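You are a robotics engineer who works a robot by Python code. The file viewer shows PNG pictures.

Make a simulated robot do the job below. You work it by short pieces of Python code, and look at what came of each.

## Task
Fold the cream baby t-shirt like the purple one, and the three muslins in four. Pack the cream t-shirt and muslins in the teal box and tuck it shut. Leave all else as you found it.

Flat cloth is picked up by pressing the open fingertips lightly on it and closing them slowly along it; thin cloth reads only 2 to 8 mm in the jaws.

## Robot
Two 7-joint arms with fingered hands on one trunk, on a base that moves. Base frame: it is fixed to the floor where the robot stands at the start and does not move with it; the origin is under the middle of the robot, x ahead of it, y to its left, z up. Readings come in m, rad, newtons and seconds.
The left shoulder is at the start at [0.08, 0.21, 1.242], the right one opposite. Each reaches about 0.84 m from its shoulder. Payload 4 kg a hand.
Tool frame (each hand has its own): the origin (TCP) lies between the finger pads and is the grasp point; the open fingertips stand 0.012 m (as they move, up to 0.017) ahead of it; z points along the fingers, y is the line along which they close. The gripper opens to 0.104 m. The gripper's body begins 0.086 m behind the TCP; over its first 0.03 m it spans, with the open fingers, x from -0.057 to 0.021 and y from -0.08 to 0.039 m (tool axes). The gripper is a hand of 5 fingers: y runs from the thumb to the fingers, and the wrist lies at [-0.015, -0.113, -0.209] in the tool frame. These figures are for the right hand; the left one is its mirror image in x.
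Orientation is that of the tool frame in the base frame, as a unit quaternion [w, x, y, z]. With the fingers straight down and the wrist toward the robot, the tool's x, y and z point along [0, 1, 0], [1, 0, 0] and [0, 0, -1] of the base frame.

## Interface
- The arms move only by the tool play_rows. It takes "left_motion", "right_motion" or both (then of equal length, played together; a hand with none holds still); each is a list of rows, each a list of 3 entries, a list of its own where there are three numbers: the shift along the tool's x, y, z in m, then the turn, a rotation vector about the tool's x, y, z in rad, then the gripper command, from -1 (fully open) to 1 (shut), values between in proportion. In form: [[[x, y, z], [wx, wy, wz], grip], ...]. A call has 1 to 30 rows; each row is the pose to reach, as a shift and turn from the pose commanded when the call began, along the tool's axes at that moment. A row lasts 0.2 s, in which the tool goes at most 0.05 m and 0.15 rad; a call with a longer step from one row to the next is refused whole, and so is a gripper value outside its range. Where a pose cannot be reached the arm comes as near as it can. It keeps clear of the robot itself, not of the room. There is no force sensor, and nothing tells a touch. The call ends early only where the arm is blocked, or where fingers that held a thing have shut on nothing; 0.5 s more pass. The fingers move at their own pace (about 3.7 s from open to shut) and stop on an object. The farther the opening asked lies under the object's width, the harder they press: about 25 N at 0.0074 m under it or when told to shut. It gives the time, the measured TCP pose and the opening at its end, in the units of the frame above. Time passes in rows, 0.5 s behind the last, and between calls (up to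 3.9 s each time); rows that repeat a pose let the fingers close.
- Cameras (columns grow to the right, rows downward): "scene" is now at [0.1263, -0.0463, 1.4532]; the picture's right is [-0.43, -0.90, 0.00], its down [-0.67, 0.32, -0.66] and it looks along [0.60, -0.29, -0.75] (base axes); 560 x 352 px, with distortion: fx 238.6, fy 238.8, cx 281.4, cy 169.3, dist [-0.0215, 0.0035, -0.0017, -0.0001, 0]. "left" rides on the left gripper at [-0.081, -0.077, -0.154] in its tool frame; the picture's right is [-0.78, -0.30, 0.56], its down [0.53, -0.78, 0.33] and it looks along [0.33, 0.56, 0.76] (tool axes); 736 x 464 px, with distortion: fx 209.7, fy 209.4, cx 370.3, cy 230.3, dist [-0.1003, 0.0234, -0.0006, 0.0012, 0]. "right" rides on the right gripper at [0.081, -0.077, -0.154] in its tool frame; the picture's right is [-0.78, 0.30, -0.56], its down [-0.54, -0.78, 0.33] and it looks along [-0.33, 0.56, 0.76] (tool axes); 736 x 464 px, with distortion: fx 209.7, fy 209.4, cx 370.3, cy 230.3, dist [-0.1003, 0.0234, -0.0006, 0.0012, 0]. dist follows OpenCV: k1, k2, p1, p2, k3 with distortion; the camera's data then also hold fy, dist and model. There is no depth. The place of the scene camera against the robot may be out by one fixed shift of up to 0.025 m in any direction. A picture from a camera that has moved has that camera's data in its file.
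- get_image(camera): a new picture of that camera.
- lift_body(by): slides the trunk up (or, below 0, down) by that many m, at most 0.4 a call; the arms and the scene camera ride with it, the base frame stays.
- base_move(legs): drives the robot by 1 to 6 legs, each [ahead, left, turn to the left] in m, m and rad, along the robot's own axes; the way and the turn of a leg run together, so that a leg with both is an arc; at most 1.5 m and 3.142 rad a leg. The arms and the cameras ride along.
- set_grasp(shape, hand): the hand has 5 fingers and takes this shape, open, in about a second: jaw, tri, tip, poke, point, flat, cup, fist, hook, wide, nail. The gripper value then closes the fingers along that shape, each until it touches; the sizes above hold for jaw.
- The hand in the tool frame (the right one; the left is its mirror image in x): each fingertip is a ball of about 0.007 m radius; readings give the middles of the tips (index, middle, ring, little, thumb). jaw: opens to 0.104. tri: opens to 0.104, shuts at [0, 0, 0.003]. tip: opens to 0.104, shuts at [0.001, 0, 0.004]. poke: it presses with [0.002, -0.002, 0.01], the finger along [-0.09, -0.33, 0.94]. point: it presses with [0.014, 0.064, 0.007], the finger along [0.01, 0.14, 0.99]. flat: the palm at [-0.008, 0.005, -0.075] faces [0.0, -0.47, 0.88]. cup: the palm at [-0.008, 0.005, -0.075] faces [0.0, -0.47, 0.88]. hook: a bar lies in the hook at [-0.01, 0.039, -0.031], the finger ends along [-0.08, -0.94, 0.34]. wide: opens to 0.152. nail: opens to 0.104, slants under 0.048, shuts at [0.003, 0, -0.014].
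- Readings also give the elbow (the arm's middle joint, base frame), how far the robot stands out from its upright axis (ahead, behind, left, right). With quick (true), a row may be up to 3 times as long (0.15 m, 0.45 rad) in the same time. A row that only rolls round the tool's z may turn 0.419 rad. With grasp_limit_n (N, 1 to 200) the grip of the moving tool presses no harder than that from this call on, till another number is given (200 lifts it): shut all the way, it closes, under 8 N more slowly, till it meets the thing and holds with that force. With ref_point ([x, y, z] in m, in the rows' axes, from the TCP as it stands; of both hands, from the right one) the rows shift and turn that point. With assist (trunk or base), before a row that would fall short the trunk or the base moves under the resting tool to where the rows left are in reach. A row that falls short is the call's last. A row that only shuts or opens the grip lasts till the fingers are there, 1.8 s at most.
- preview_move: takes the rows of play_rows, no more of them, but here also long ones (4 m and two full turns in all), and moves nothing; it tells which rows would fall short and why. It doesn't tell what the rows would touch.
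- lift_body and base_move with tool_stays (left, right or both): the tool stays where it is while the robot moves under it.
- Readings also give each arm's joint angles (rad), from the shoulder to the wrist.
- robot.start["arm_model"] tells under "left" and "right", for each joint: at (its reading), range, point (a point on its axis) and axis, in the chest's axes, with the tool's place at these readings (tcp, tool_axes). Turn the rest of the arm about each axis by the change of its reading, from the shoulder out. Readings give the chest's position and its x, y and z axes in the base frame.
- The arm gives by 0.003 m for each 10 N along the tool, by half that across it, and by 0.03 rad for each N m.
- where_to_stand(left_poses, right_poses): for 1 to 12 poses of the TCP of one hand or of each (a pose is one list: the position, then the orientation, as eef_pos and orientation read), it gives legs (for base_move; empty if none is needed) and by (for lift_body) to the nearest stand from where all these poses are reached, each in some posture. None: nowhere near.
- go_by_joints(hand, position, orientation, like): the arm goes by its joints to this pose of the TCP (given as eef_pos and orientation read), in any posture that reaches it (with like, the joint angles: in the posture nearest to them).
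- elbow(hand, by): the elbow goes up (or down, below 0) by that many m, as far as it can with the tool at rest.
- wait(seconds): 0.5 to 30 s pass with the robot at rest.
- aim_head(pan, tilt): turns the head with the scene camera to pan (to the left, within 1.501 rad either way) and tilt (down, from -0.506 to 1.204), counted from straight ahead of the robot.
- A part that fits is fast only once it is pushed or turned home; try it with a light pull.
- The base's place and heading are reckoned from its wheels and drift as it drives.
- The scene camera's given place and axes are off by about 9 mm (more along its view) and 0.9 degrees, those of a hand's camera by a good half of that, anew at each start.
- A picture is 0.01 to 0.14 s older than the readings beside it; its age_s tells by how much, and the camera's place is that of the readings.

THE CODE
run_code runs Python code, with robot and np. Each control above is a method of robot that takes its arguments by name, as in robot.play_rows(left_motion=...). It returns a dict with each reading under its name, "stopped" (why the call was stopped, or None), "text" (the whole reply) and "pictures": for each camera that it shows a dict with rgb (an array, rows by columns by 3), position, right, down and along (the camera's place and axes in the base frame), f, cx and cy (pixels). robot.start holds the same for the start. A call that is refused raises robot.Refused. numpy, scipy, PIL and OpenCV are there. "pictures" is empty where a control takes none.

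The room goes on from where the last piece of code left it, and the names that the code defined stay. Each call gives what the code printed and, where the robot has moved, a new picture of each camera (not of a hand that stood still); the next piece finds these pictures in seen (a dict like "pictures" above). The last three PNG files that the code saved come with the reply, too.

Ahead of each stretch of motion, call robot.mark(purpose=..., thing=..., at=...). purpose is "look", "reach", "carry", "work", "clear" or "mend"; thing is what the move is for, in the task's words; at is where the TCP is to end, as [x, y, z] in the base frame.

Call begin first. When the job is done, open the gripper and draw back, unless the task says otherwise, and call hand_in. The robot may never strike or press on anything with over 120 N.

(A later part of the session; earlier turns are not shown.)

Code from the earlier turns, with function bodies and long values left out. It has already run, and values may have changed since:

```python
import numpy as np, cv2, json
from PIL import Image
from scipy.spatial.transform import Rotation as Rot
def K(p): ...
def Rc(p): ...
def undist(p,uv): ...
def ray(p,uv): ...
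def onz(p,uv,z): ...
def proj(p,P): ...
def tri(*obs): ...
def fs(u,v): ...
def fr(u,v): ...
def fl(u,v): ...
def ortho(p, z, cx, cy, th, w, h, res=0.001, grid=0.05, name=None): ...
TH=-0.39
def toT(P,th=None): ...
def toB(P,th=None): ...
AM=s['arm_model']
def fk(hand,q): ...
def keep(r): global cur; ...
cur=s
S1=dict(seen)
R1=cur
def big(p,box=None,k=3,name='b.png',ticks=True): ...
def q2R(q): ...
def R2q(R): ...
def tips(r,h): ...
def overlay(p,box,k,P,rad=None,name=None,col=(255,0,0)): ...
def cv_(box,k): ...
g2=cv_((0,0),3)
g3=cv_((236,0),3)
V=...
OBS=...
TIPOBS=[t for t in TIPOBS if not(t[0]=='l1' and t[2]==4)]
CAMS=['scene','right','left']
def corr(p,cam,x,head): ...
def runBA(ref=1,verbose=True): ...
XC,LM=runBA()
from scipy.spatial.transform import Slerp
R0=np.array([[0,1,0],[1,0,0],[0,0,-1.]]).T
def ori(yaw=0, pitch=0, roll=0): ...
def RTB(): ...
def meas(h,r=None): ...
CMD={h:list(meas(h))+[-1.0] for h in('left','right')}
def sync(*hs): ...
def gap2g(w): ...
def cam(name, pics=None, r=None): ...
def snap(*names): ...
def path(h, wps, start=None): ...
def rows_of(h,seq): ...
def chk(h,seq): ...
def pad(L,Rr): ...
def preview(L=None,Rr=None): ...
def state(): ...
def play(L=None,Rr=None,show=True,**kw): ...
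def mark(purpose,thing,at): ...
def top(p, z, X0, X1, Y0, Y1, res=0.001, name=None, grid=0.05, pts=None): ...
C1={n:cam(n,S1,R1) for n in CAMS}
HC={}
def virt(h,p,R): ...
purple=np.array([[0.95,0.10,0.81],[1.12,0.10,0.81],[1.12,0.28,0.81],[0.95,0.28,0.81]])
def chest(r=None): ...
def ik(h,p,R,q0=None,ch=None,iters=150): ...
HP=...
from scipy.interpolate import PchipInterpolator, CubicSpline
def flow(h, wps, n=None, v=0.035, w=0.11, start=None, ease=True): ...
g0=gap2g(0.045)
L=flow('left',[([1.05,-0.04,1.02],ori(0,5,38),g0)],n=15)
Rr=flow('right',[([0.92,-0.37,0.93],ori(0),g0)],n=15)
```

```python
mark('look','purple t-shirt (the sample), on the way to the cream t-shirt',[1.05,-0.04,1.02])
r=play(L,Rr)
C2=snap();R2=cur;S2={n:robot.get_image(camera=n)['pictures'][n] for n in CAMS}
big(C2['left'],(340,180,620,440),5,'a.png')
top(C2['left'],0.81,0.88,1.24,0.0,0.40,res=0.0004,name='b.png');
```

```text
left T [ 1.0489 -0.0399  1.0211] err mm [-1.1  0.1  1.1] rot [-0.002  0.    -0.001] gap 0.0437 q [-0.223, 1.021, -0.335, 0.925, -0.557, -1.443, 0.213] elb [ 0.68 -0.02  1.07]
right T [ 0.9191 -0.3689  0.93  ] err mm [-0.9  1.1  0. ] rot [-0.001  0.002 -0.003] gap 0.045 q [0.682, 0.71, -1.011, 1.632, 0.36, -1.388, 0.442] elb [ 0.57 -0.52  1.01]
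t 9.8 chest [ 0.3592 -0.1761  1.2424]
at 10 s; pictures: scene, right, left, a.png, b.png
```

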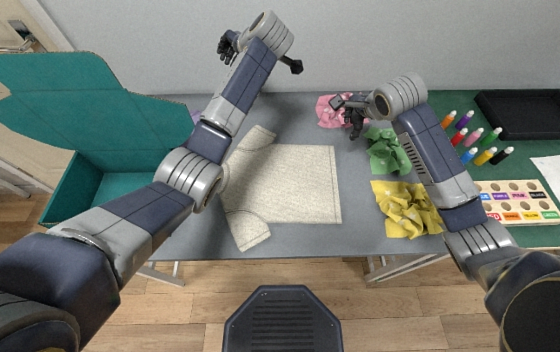

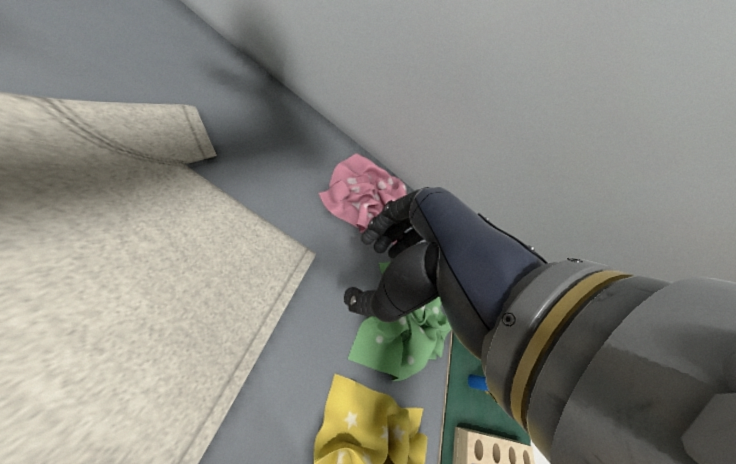

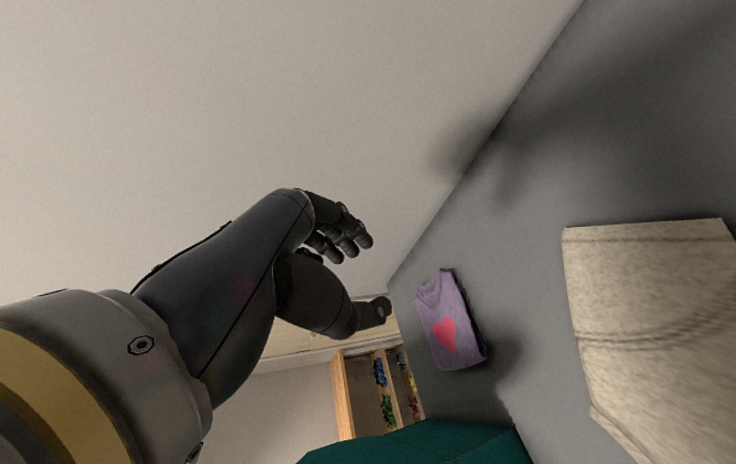

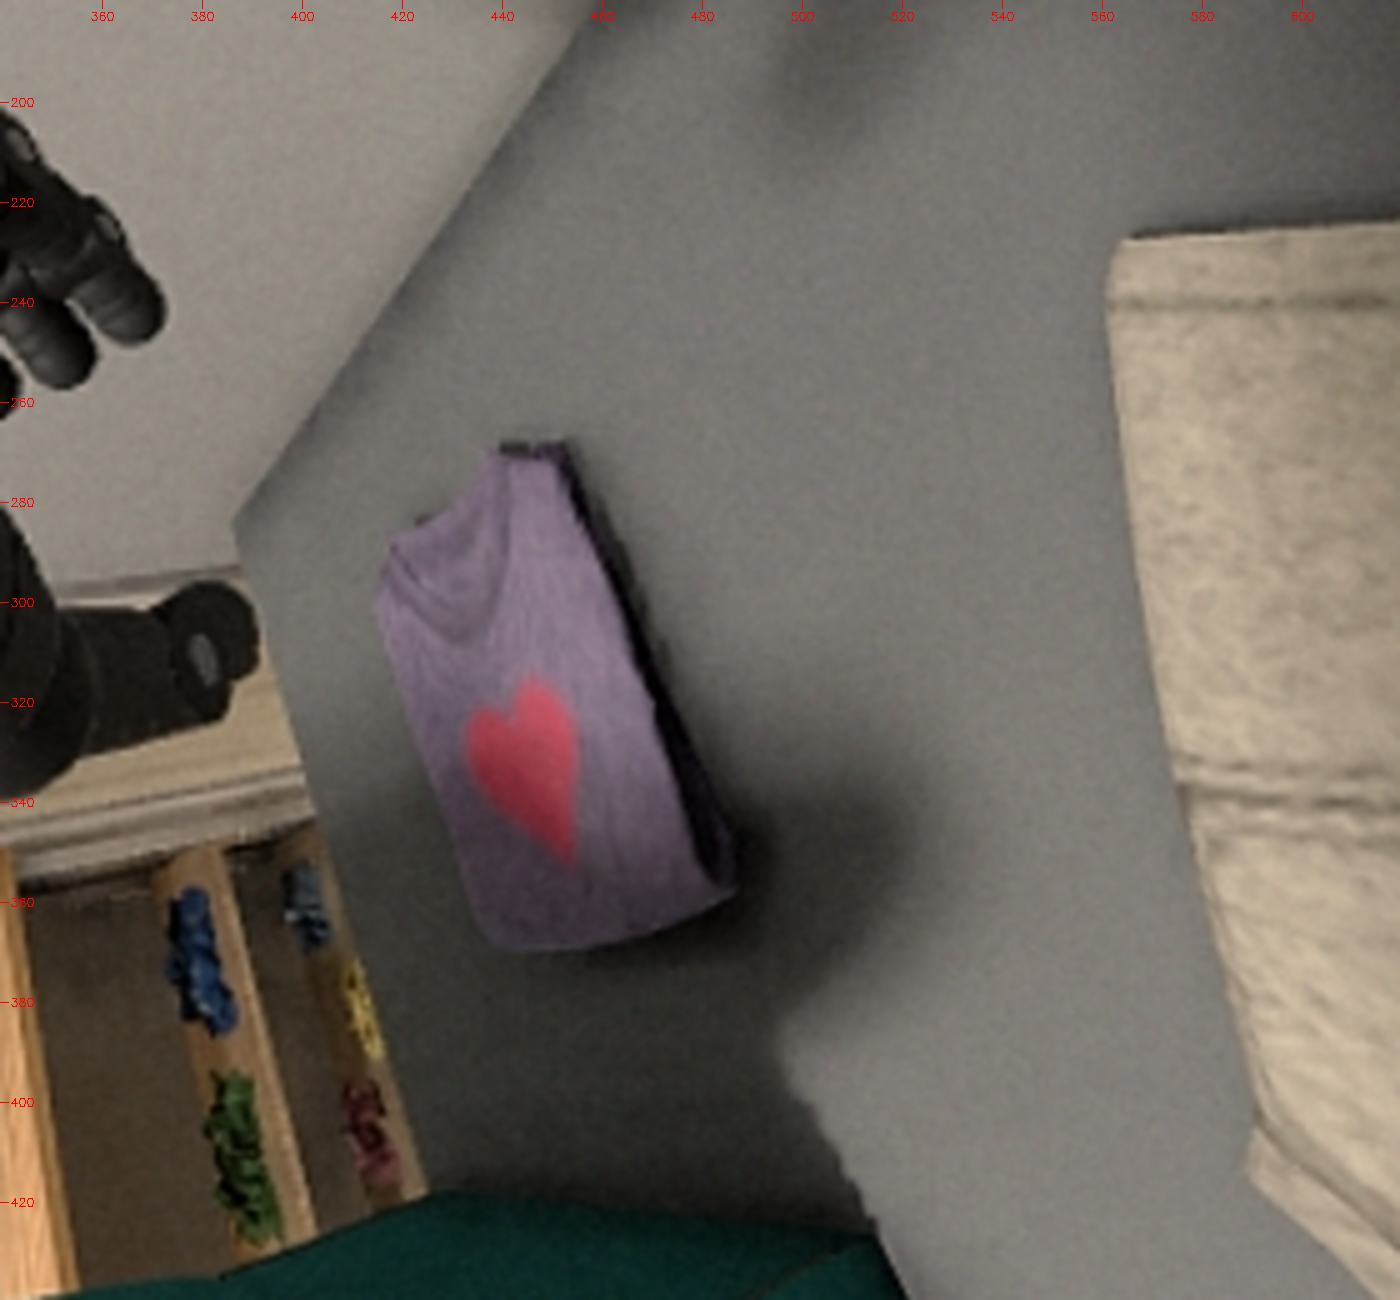

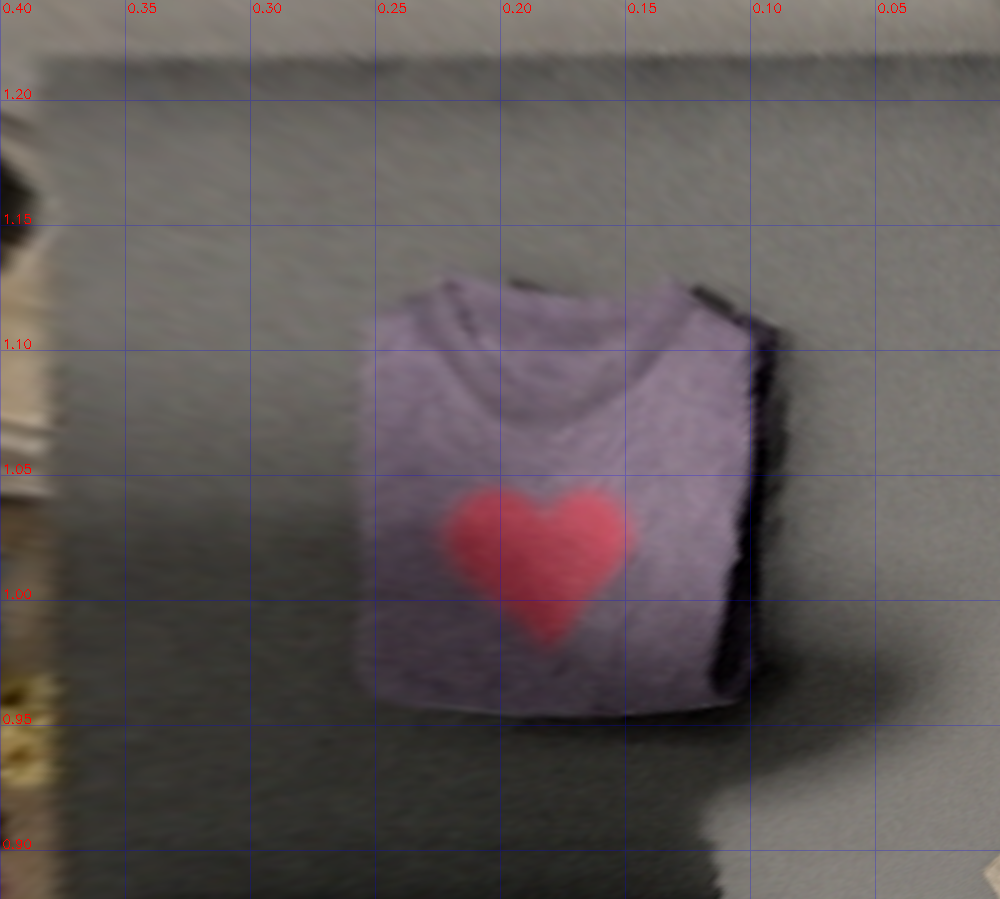

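```python
big(C2['right'],(150,80,450,400),4,'a.png');big(C2['scene'],(190,80,450,270),6,'b.png');big(C2['left'],(536,200,736,464),4,'c.png');
```

```text
at 10 s; pictures: a.png, b.png, c.png
```

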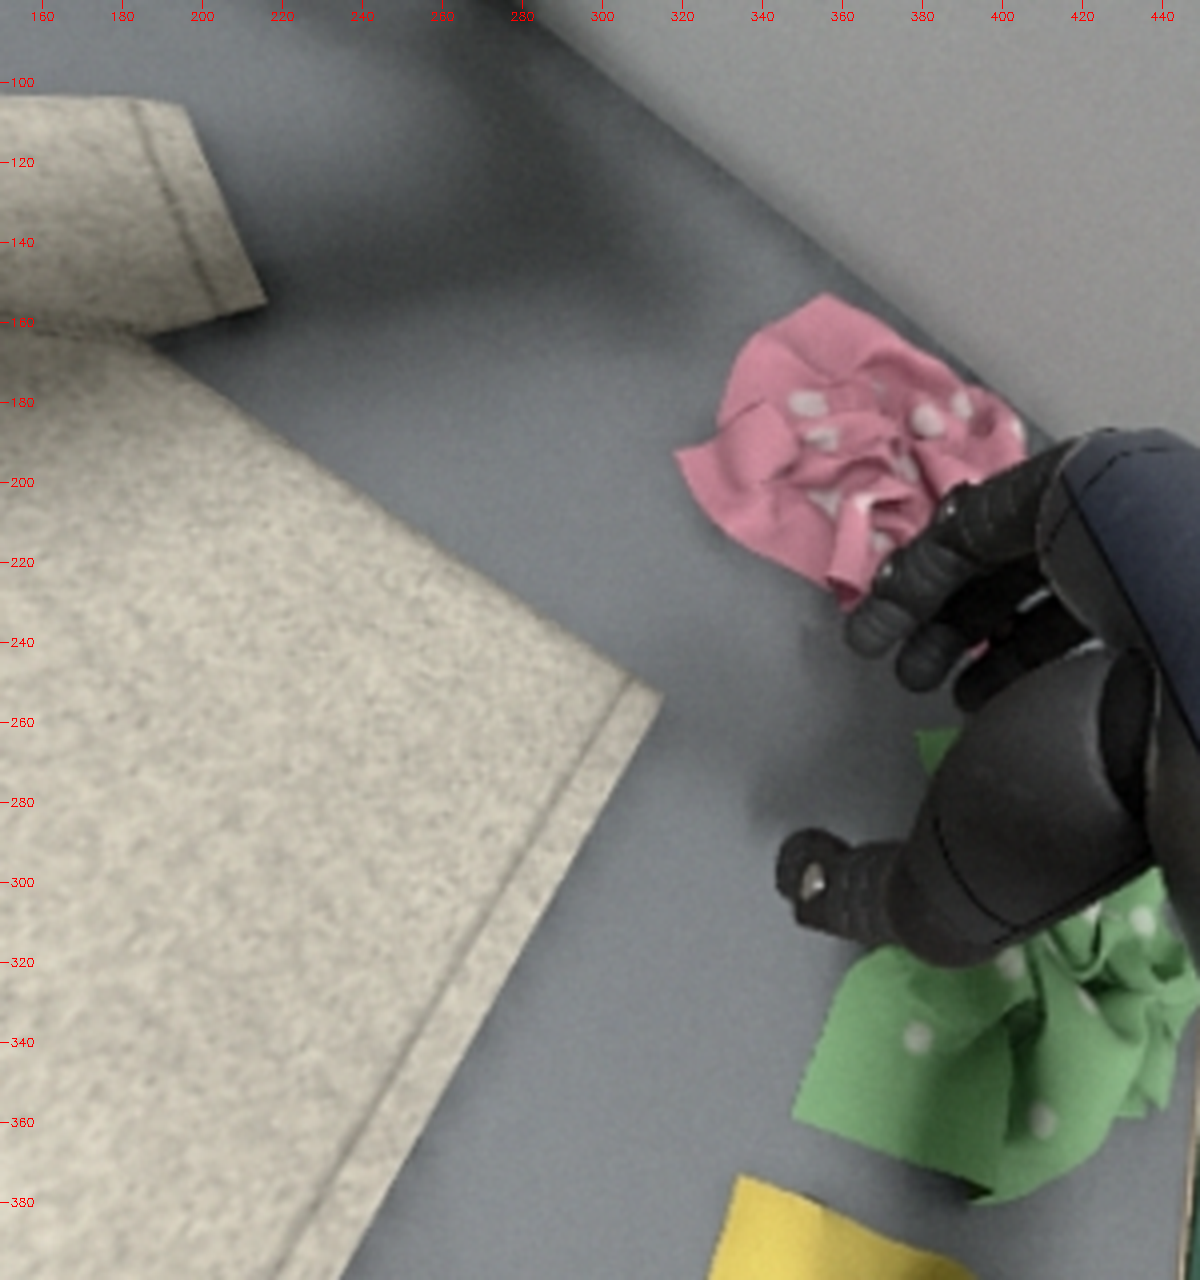

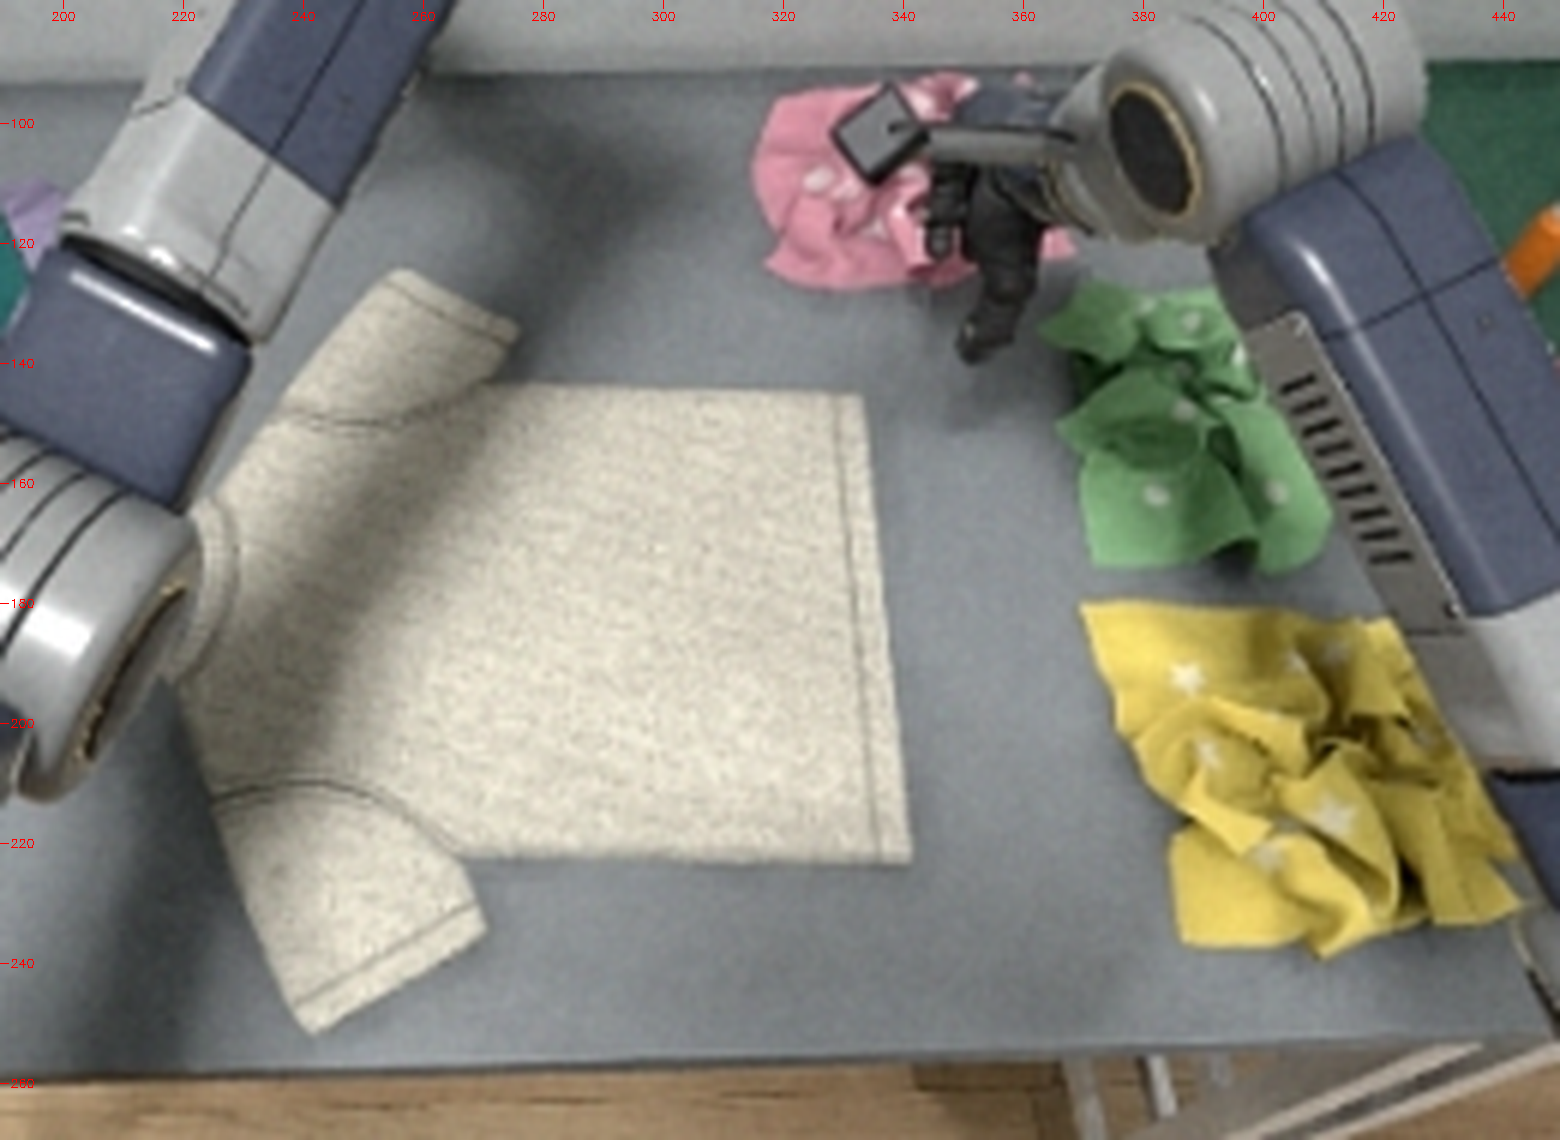

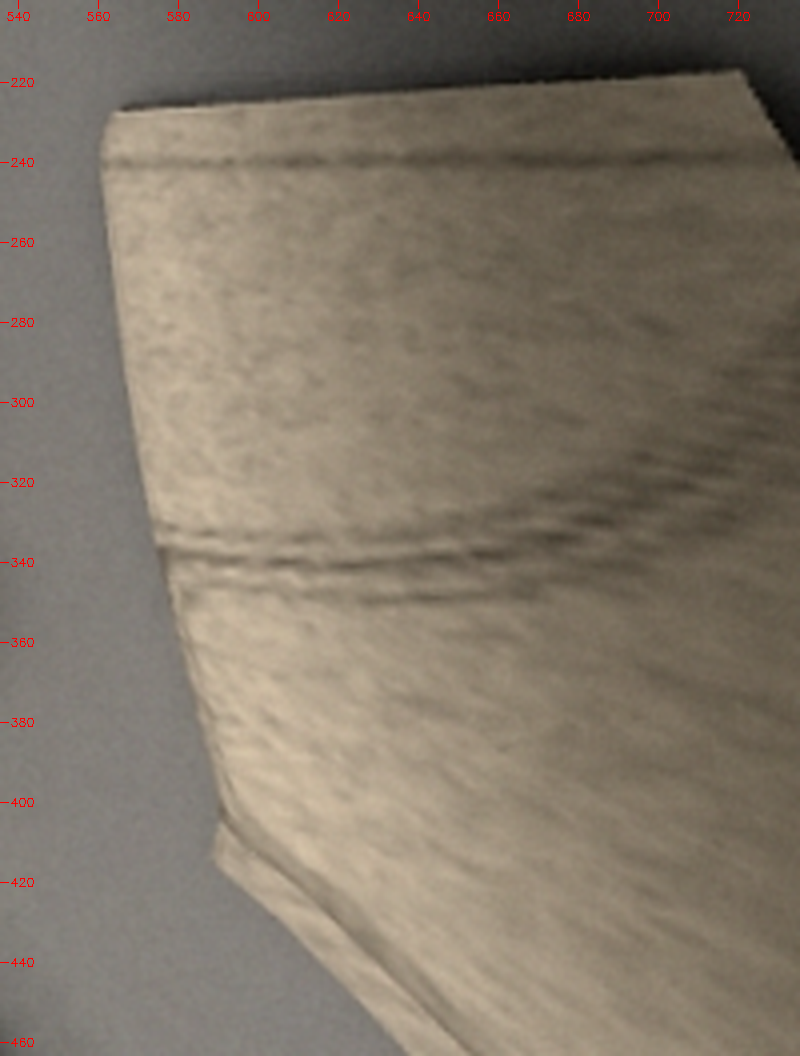

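```python
V.update({'s2':('scene',S2['scene'],1,R2),'r2':('right',S2['right'],1,R2),'l2':('left',S2['left'],1,R2)})
a_=cv_((150,80),4);b_=cv_((190,80),6);c_=cv_((536,200),4)
OBS['hemF'][1].update(r2=a_(665,695),s2=b_(863,394));OBS['hemN'][1].update(s2=b_(912,863))
OBS['slFl'][1].update(r2=a_(267,302),s2=b_(521,327),l2=c_(741,69));OBS['slFu'][1].update(r2=a_(185,106),s2=b_(402,266),l2=c_(110,112))
OBS['slFu'][1]['l1']=g3(431,724)
OBS['slNu'][1].update(s2=b_(312,1036));OBS['slNl'][1].update(s2=b_(488,931))
OBS['neckF'][1].update(l2=c_(212,862));OBS['neckN'][1].update(s2=b_(163,679))
OBS['yFL'][1].update(r2=a_(738,1174),s2=b_(1080,603));OBS['gNL'][1].update(r2=a_(792,1116),s2=b_(1091,565))
OBS['pNL']=(0,{'r2':a_(674,453),'s2':b_(764,264),'l1':g3(701,540),'r1':g2(923,315)})
TIPOBS+=[('r2','right',0,a_(871,630)),('r2','right',1,a_(921,668)),('l2','left',0,cv_((340,180),5)(132,310)),('l2','left',1,cv_((340,180),5)(62,355)),('s2','right',0,b_(941,243))]
XC,LM=runBA()
LT={n:toT(P) for n,P in LM.items()}
for n,P in LT.items(): print(n,P)
print(np.array(R2['right_fingertips']),np.array(R2['left_fingertips']))
```

```text
slFl s1 [0.5691 1.2184]
   boxBRt r0 [1.2736 2.2235]
   lidTL s0 [ 1.0457 -0.6561]
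  tip r1 right 0 [-0.6912  1.0159]
  tip r1 right 1 [0.041  1.4093]
  tip r1 right 4 [ 0.7093 -3.0419]
  tip s1 right 0 [0.8706 1.3737]
  tip s0 right 0 [0.6491 1.1479]
  tip s2 right 0 [-0.1373  1.1981]
cams [[-0.004   0.0023  0.0012 -0.0131  0.0031  0.0046]
 [ 0.0025  0.0025 -0.0059  0.0055  0.0031  0.0017]
 [ 0.0032 -0.0014  0.0115 -0.0063 -0.0002  0.0114]] shift [ 0.0011  0.0012 -0.0054] zflat 0.8051675089032388 +- 0.00167997653029081 stands [-0.005   0.0052  0.0052]
hemF [ 0.9585 -0.3487  0.8044]
hemN [ 0.6921 -0.3376  0.8053]
slFl [ 1.0045 -0.1623  0.8062]
slFu [ 1.0535 -0.0922  0.8055]
slNu [ 0.6206 -0.0717  0.8056]
slNl [ 0.6634 -0.1467  0.8056]
neckN [0.7934 0.0141 0.8025]
neckF [0.8872 0.0098 0.805 ]
tabBR [ 1.2371 -0.6746  0.7915]
tabFR [ 0.6157 -0.6795  0.792 ]
yFL [ 0.8256 -0.4424  0.8013]
gNL [ 0.8477 -0.4545  0.801 ]
pNR [ 1.0618 -0.4902  0.802 ]
boxFRb [0.6672 0.1204 0.8009]
boxFRt [0.6635 0.12   0.9177]
boxBRt [0.8685 0.1223 0.9137]
boxFLb [0.6633 0.3757 0.8017]
boxBRb [0.8668 0.1206 0.8039]
wingR [0.8718 0.0302 1.0686]
wingL [0.8626 0.4682 1.0701]
lidTL [0.8558 0.359  1.1141]
lidTR [0.8691 0.1327 1.1118]
leg [ 0.6343  0.3703 -0.0103]
pNL [ 1.0581 -0.305   0.7971]
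[[ 0.0065  0.03    0.004 ]
 [-0.01    0.0303  0.004 ]
 [-0.0272  0.0304 -0.0001]
 [-0.0429  0.032  -0.0118]
 [ 0.0003 -0.0307  0.0034]] [[-0.0059  0.0286  0.0038]
 [ 0.0109  0.0306  0.0041]
 [ 0.0276  0.0303  0.0009]
 [ 0.0418  0.032  -0.0116]
 [-0.0001 -0.0298  0.003 ]]
at 10 s; pictures: none, as the robot has not moved
```

```python
def U(yaw): return np.array([np.cos(np.radians(yaw)),np.sin(np.radians(yaw)),0])
def at(P,z): return np.array([P[0],P[1],z])
def unit(v): v=np.array(v,float);return v/np.linalg.norm(v)
w=0.032;gw=gap2g(w);hw=w/2+0.0075
cuff=unit(at(LT['slFl']-LT['slFu'],0))
yl,yr=-22,10
FL=LT['slFu']+cuff*0.026-U(-35)*0.005
FR=LT['hemF']+np.array([-0.005,0.017,0])
PL=at(FL-U(yl)*hw,0.823);PR=at(FR-U(yr)*hw,0.823)
print(PL,PR)
L=flow('left',[(PL+[0,0.005,0.07],ori(yl,0,4),gw),(PL,ori(yl),gw)],n=13)
Rr=flow('right',[(PR+[0,0,0.04],ori(yr),gw),(PR,ori(yr),gw)],n=13)
t=preview(L,Rr)
if 'every row is in reach' in t:
    mark('reach','cream t-shirt, far cuff and hem corner',PL)
    play(L,Rr)
    C=snap();a=overlay(C['left'],(280,170,480,370),4,toT(tips(cur,'left')),0.007);b=overlay(C['right'],(260,170,460,370),4,toT(tips(cur,'right')),0.007)
    Image.fromarray(np.hstack([a,b])).save('a.png')
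    a=top(C['left'],0.805,0.94,1.10,-0.19,-0.03,0.0002,grid=0.01*2,pts=toT(tips(cur,'left')));b=top(C['right'],0.805,0.86,1.02,-0.40,-0.24,0.0002,grid=0.02,pts=toT(tips(cur,'right')))
    Image.fromarray(np.hstack([a,b])).save('b.png')
```

```text
[ 1.0127 -0.1019  0.823 ] [ 0.9304 -0.3357  0.823 ]
left max step [0.022 0.089] rows 13
right max step [0.011 0.025] rows 13
every row is in reach
left fingertips at the last pose, as now bent (base frame): [[0.914, -0.503, 0.82], [0.927, -0.491, 0.82], [0.938, -0.48, 0.824], [0.95, -0.471, 0.836], [0.876, -0.457, 0.821]]
right fingertips at the last pose, as now bent (base frame): [[0.763, -0.664, 0.82], [0.759, -0.68, 0.82], [0.756, -0.696, 0.824], [0.754, -0.712, 0.836], [0.703, -0.657, 0.821]]
left T [ 1.0116 -0.1008  0.8231] err mm [-1.1  1.1  0.1] rot [-0.002 -0.001  0.   ] gap 0.0307 q [-0.124, 0.707, -0.068, 0.909, 0.19, -0.979, -0.243] elb [0.62 0.01 1.  ]
right T [ 0.9293 -0.3348  0.8232] err mm [-1.1  0.9  0.2] rot [0.003 0.003 0.003] gap 0.0316 q [0.653, 0.595, -1.101, 1.384, 0.358, -1.042, 0.283] elb [ 0.55 -0.5   0.99]
t 12.9 chest [ 0.3591 -0.1756  1.2418]
at 13 s; pictures: scene, right, left, a.png, b.png
```

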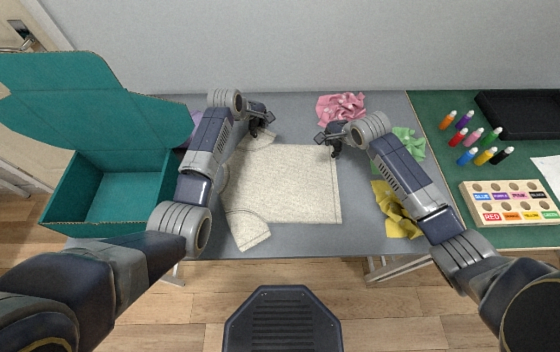

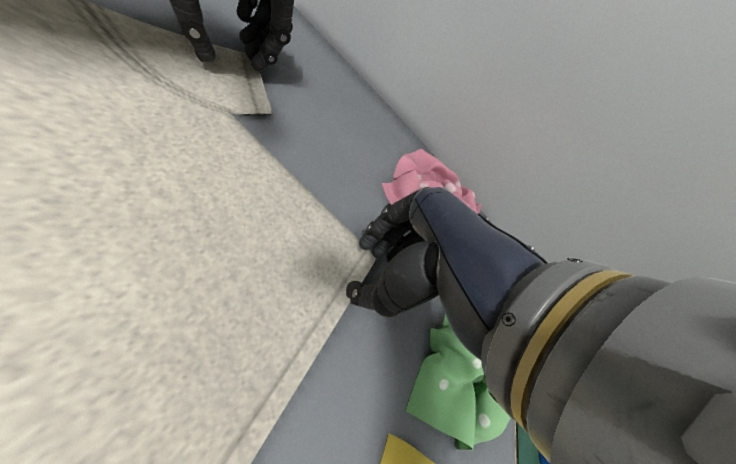

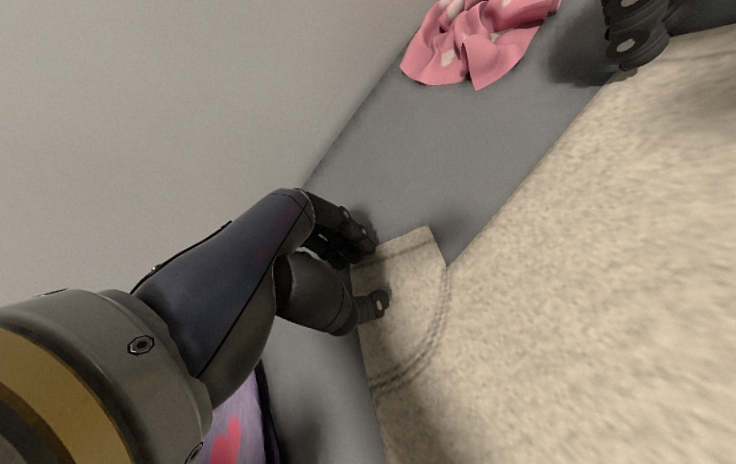

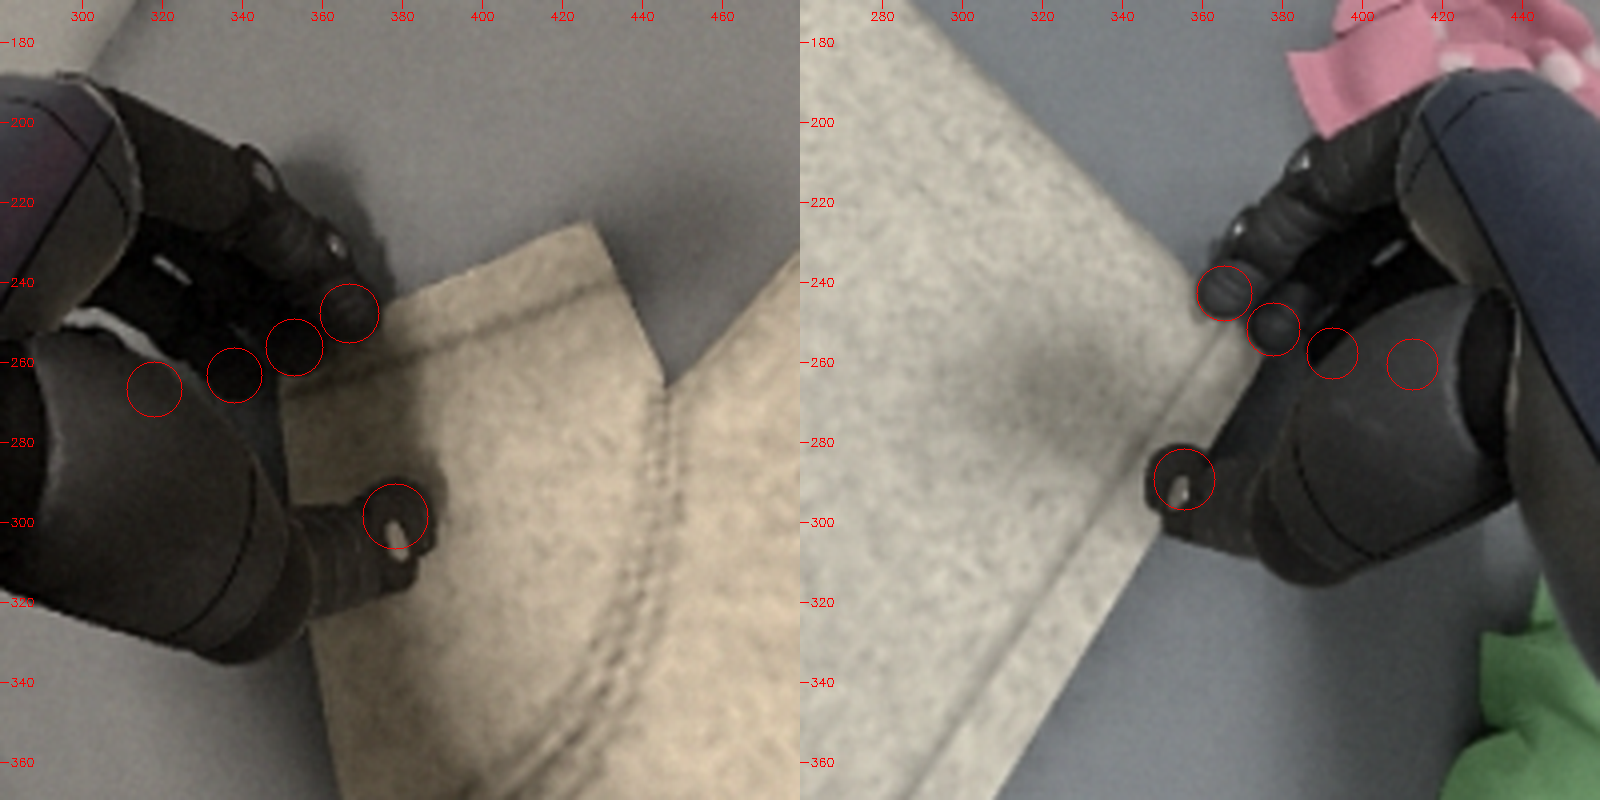

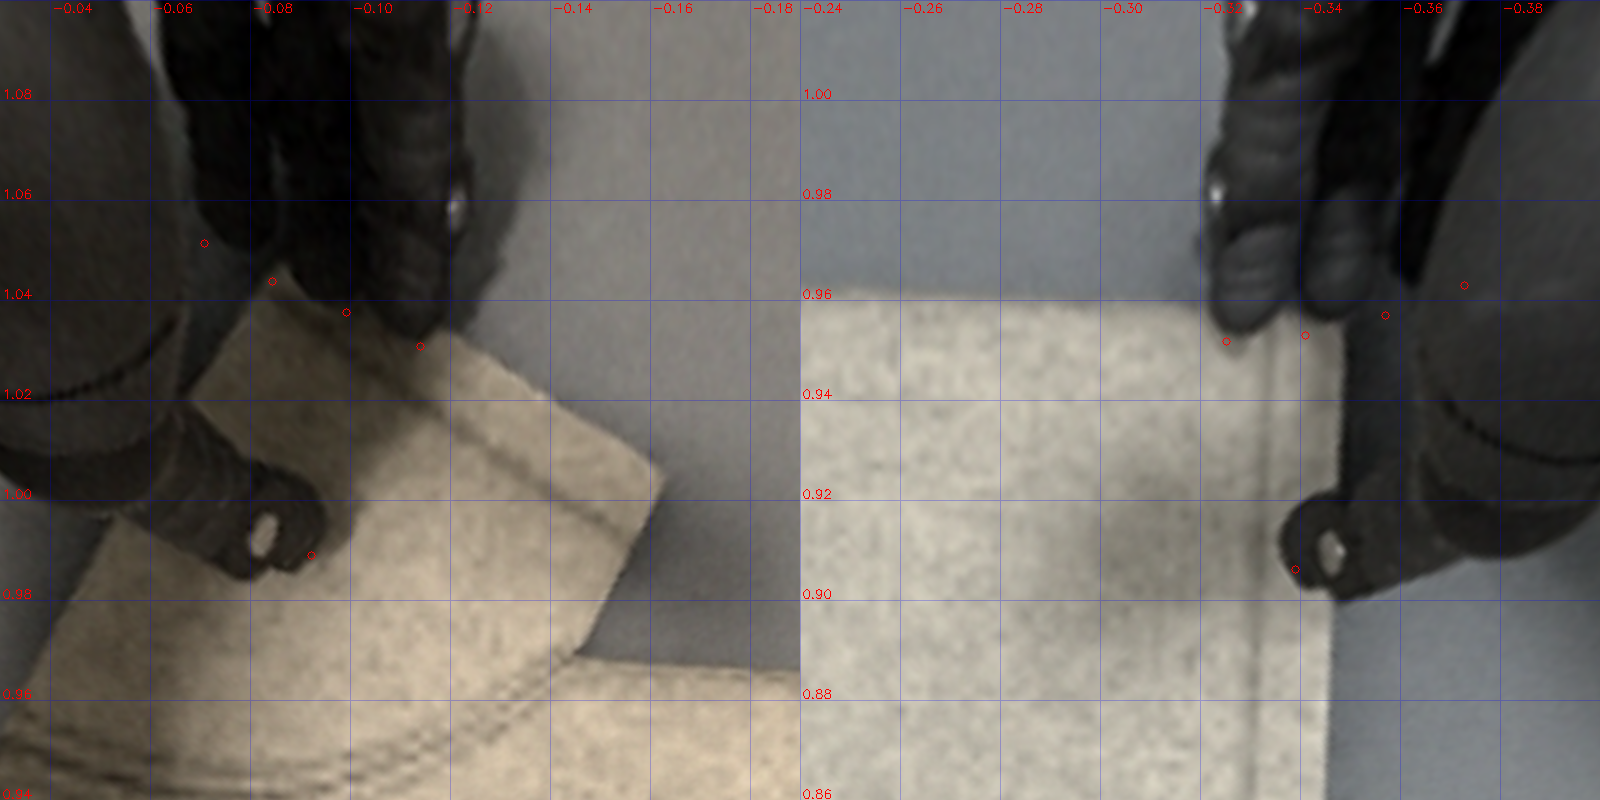

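```python
PL=at(PL,0.812);PR=at(PR+[0.001,0.006,0],0.812)
mark('reach','cream t-shirt, far cuff and hem corner',PL)
r=play(flow('left',[(PL,None,None)],n=3),flow('right',[(PR,None,None)],n=3))
print(np.array(cur['left_fingertips']),np.array(cur['right_fingertips']))
def closeups(name='a.png',k=4):
    C=snap('left','right');a=big(C['left'],(280,170,480,370),k,None);b=big(C['right'],(260,170,460,370),k,None)
    Image.fromarray(np.hstack([a,b])).save(name);return C
C=closeups()
```

```text
left T [ 1.0118 -0.1009  0.814 ] err mm [-0.8  1.   2. ] rot [-0.004  0.     0.002] gap 0.0307 q [-0.124, 0.703, -0.068, 0.88, 0.195, -0.946, -0.251] elb [0.61 0.01 1.  ]
right T [ 0.9302 -0.3289  0.8135] err mm [-1.1  0.8  1.5] rot [0.003 0.003 0.003] gap 0.0316 q [0.628, 0.588, -1.1, 1.351, 0.342, -1.012, 0.297] elb [ 0.55 -0.49  0.99]
t 14.0 chest [ 0.3583 -0.1758  1.2419]
[[-0.0051  0.0228  0.0042]
 [ 0.0113  0.0235  0.0042]
 [ 0.0272  0.0238 -0.0001]
 [ 0.0426  0.0257 -0.0112]
 [-0.0004 -0.0241  0.0023]] [[ 0.0057  0.0238  0.0041]
 [-0.0102  0.0223  0.0034]
 [-0.0266  0.0236 -0.0002]
 [-0.0432  0.0266 -0.012 ]
 [-0.0002 -0.0235  0.0022]]
at 14 s; pictures: scene, right, left, a.png
```

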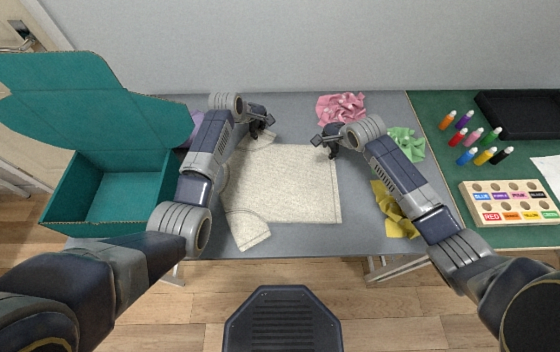

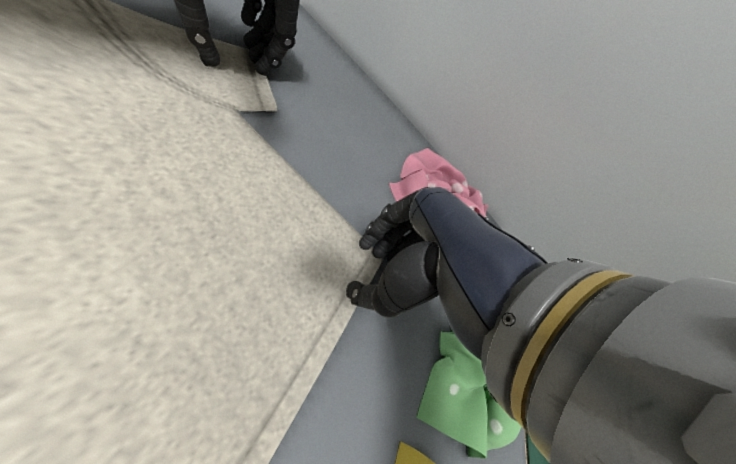

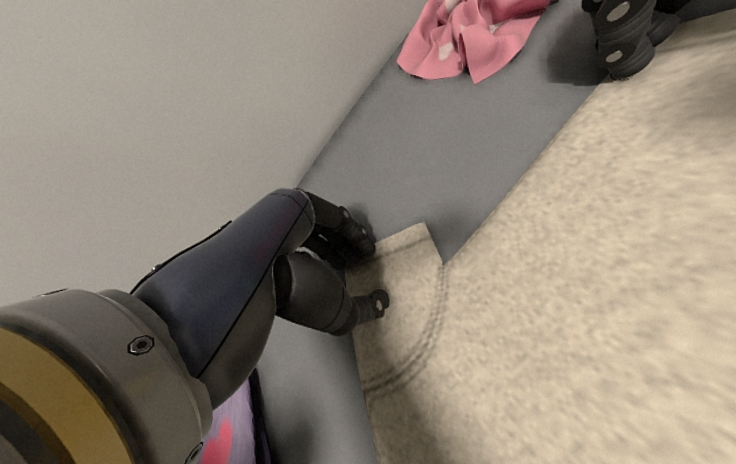

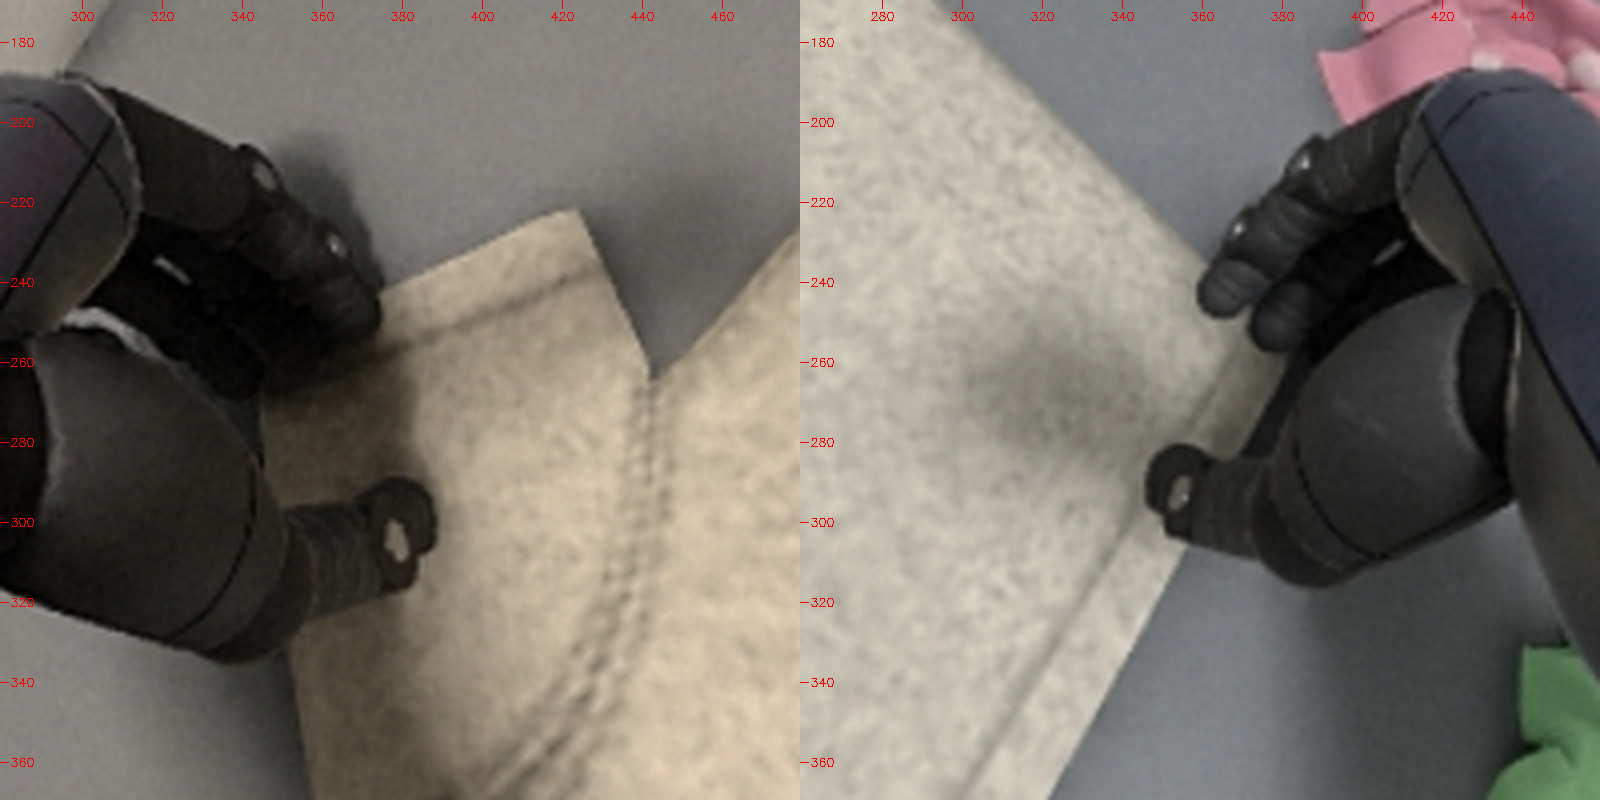

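```python
def pinch_seq(h,shift=1.0,n=8,hold=2,dz=0.0,start=None):
    # close along the cloth; shift=+1 keeps the thumb in place, -1 the fingers, 0 the middle
    p,R,g=start or CMD[h];w=(1-g)/2*0.104;u=R[:,1].copy();u[2]=0;u=unit(u)
    q=p-u*shift*(w/2-0.002)+[0,0,dz]
    return path(h,[(q,None,gap2g(0.004),n),(None,None,1.0,hold)],start)
mark('work','pinch the cream t-shirt',PL)
r=play(pinch_seq('left'),pinch_seq('right'))
C=closeups()
```

```text
left T [ 0.9984 -0.0957  0.8139] err mm [-1.3  0.9  1.9] rot [-0.004  0.     0.002] gap 0.0043 q [-0.115, 0.651, -0.068, 0.963, 0.192, -0.976, -0.251] elb [0.6  0.02 0.99]
right T [ 0.9161 -0.3306  0.8129] err mm [-1.5  1.5  0.9] rot [0.002 0.001 0.003] gap 0.0047 q [0.679, 0.541, -1.115, 1.41, 0.318, -1.03, 0.279] elb [ 0.54 -0.49  0.98]
t 16.8 chest [ 0.3582 -0.1756  1.2419]
at 17 s; pictures: scene, right, left, a.png
```

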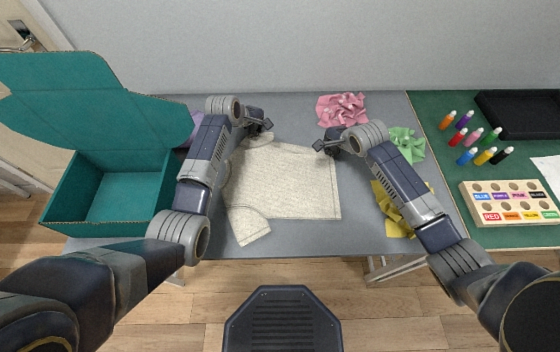

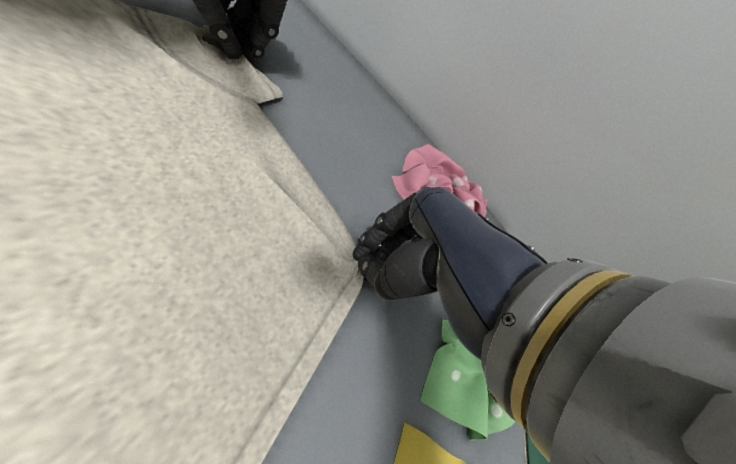

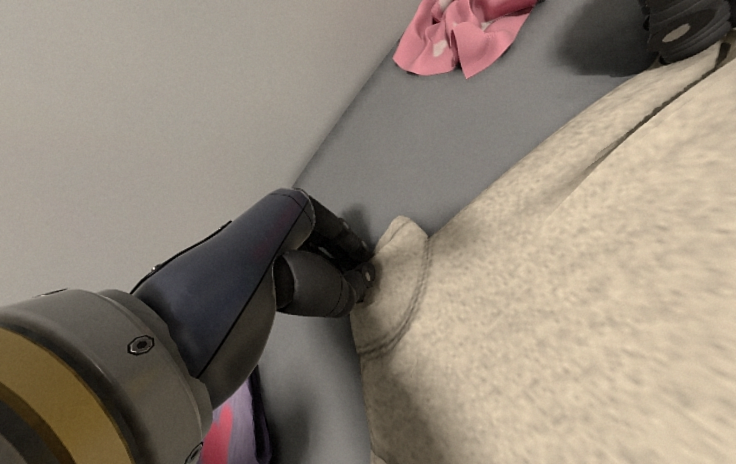

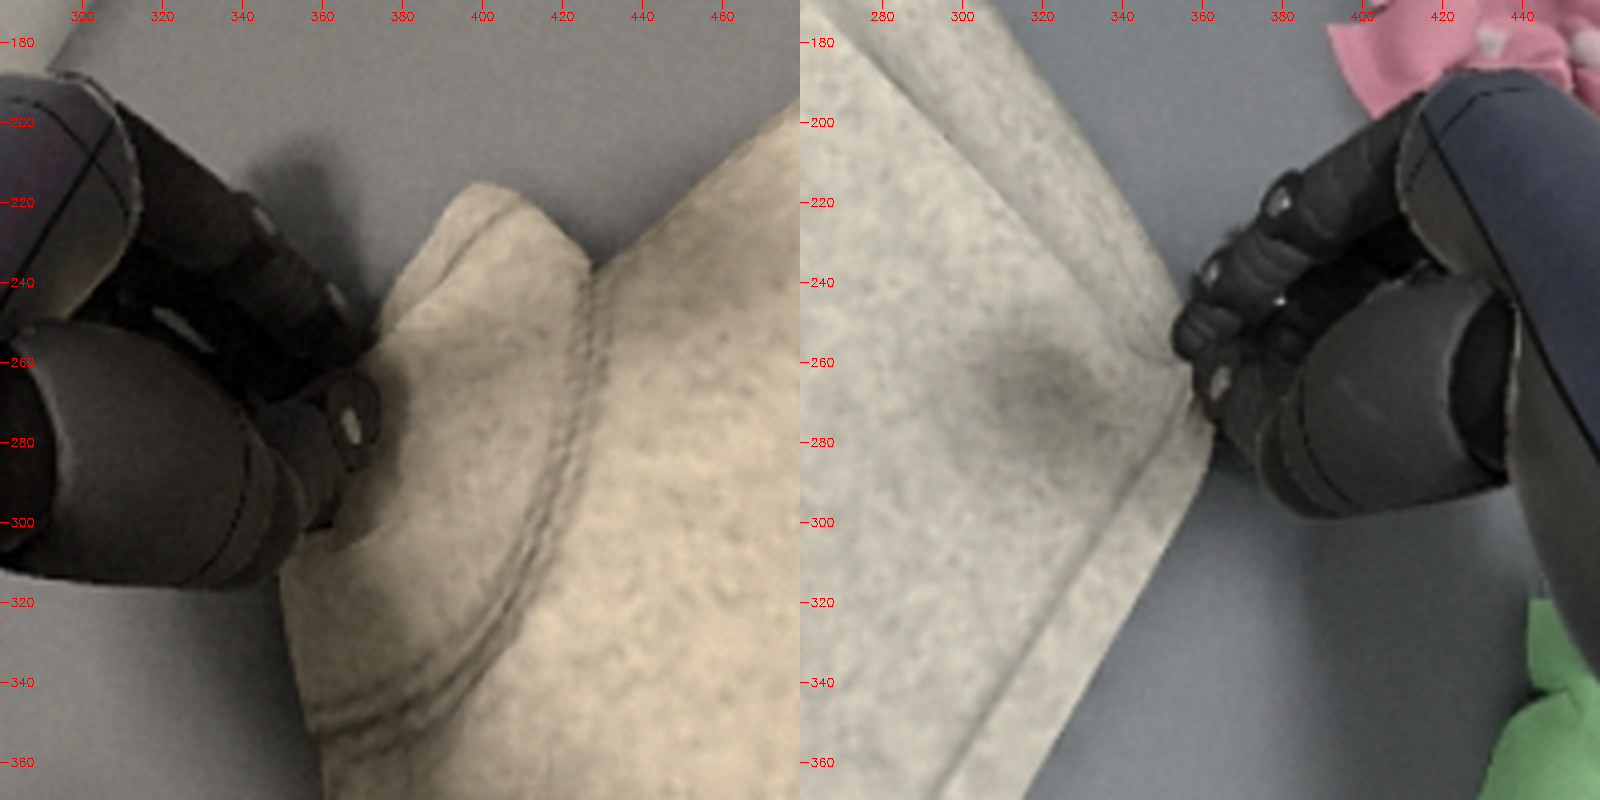

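```python
C=snap()
top(C['scene'],0.805,0.58,1.12,-0.45,0.10,0.0005,name='a.png');
top(C['right'],0.805,0.76,1.08,-0.40,0.05,0.0004,name='b.png');
top(C['left'],0.805,0.76,1.08,-0.40,0.05,0.0004,name='c.png');
print(np.array(cur['left_fingertips']),np.array(cur['right_fingertips']))
```

```text
[[-0.0012  0.0118  0.0036]
 [ 0.0123  0.0072  0.0016]
 [ 0.0274  0.0036  0.0005]
 [ 0.0434  0.0058 -0.0121]
 [ 0.0011  0.0012 -0.001 ]] [[ 0.0032  0.0114  0.0044]
 [-0.0108  0.008   0.0027]
 [-0.0278  0.0045  0.0002]
 [-0.0419  0.0071 -0.0126]
 [ 0.0008  0.0017 -0.0019]]
at 17 s; pictures: a.png, b.png, c.png
```

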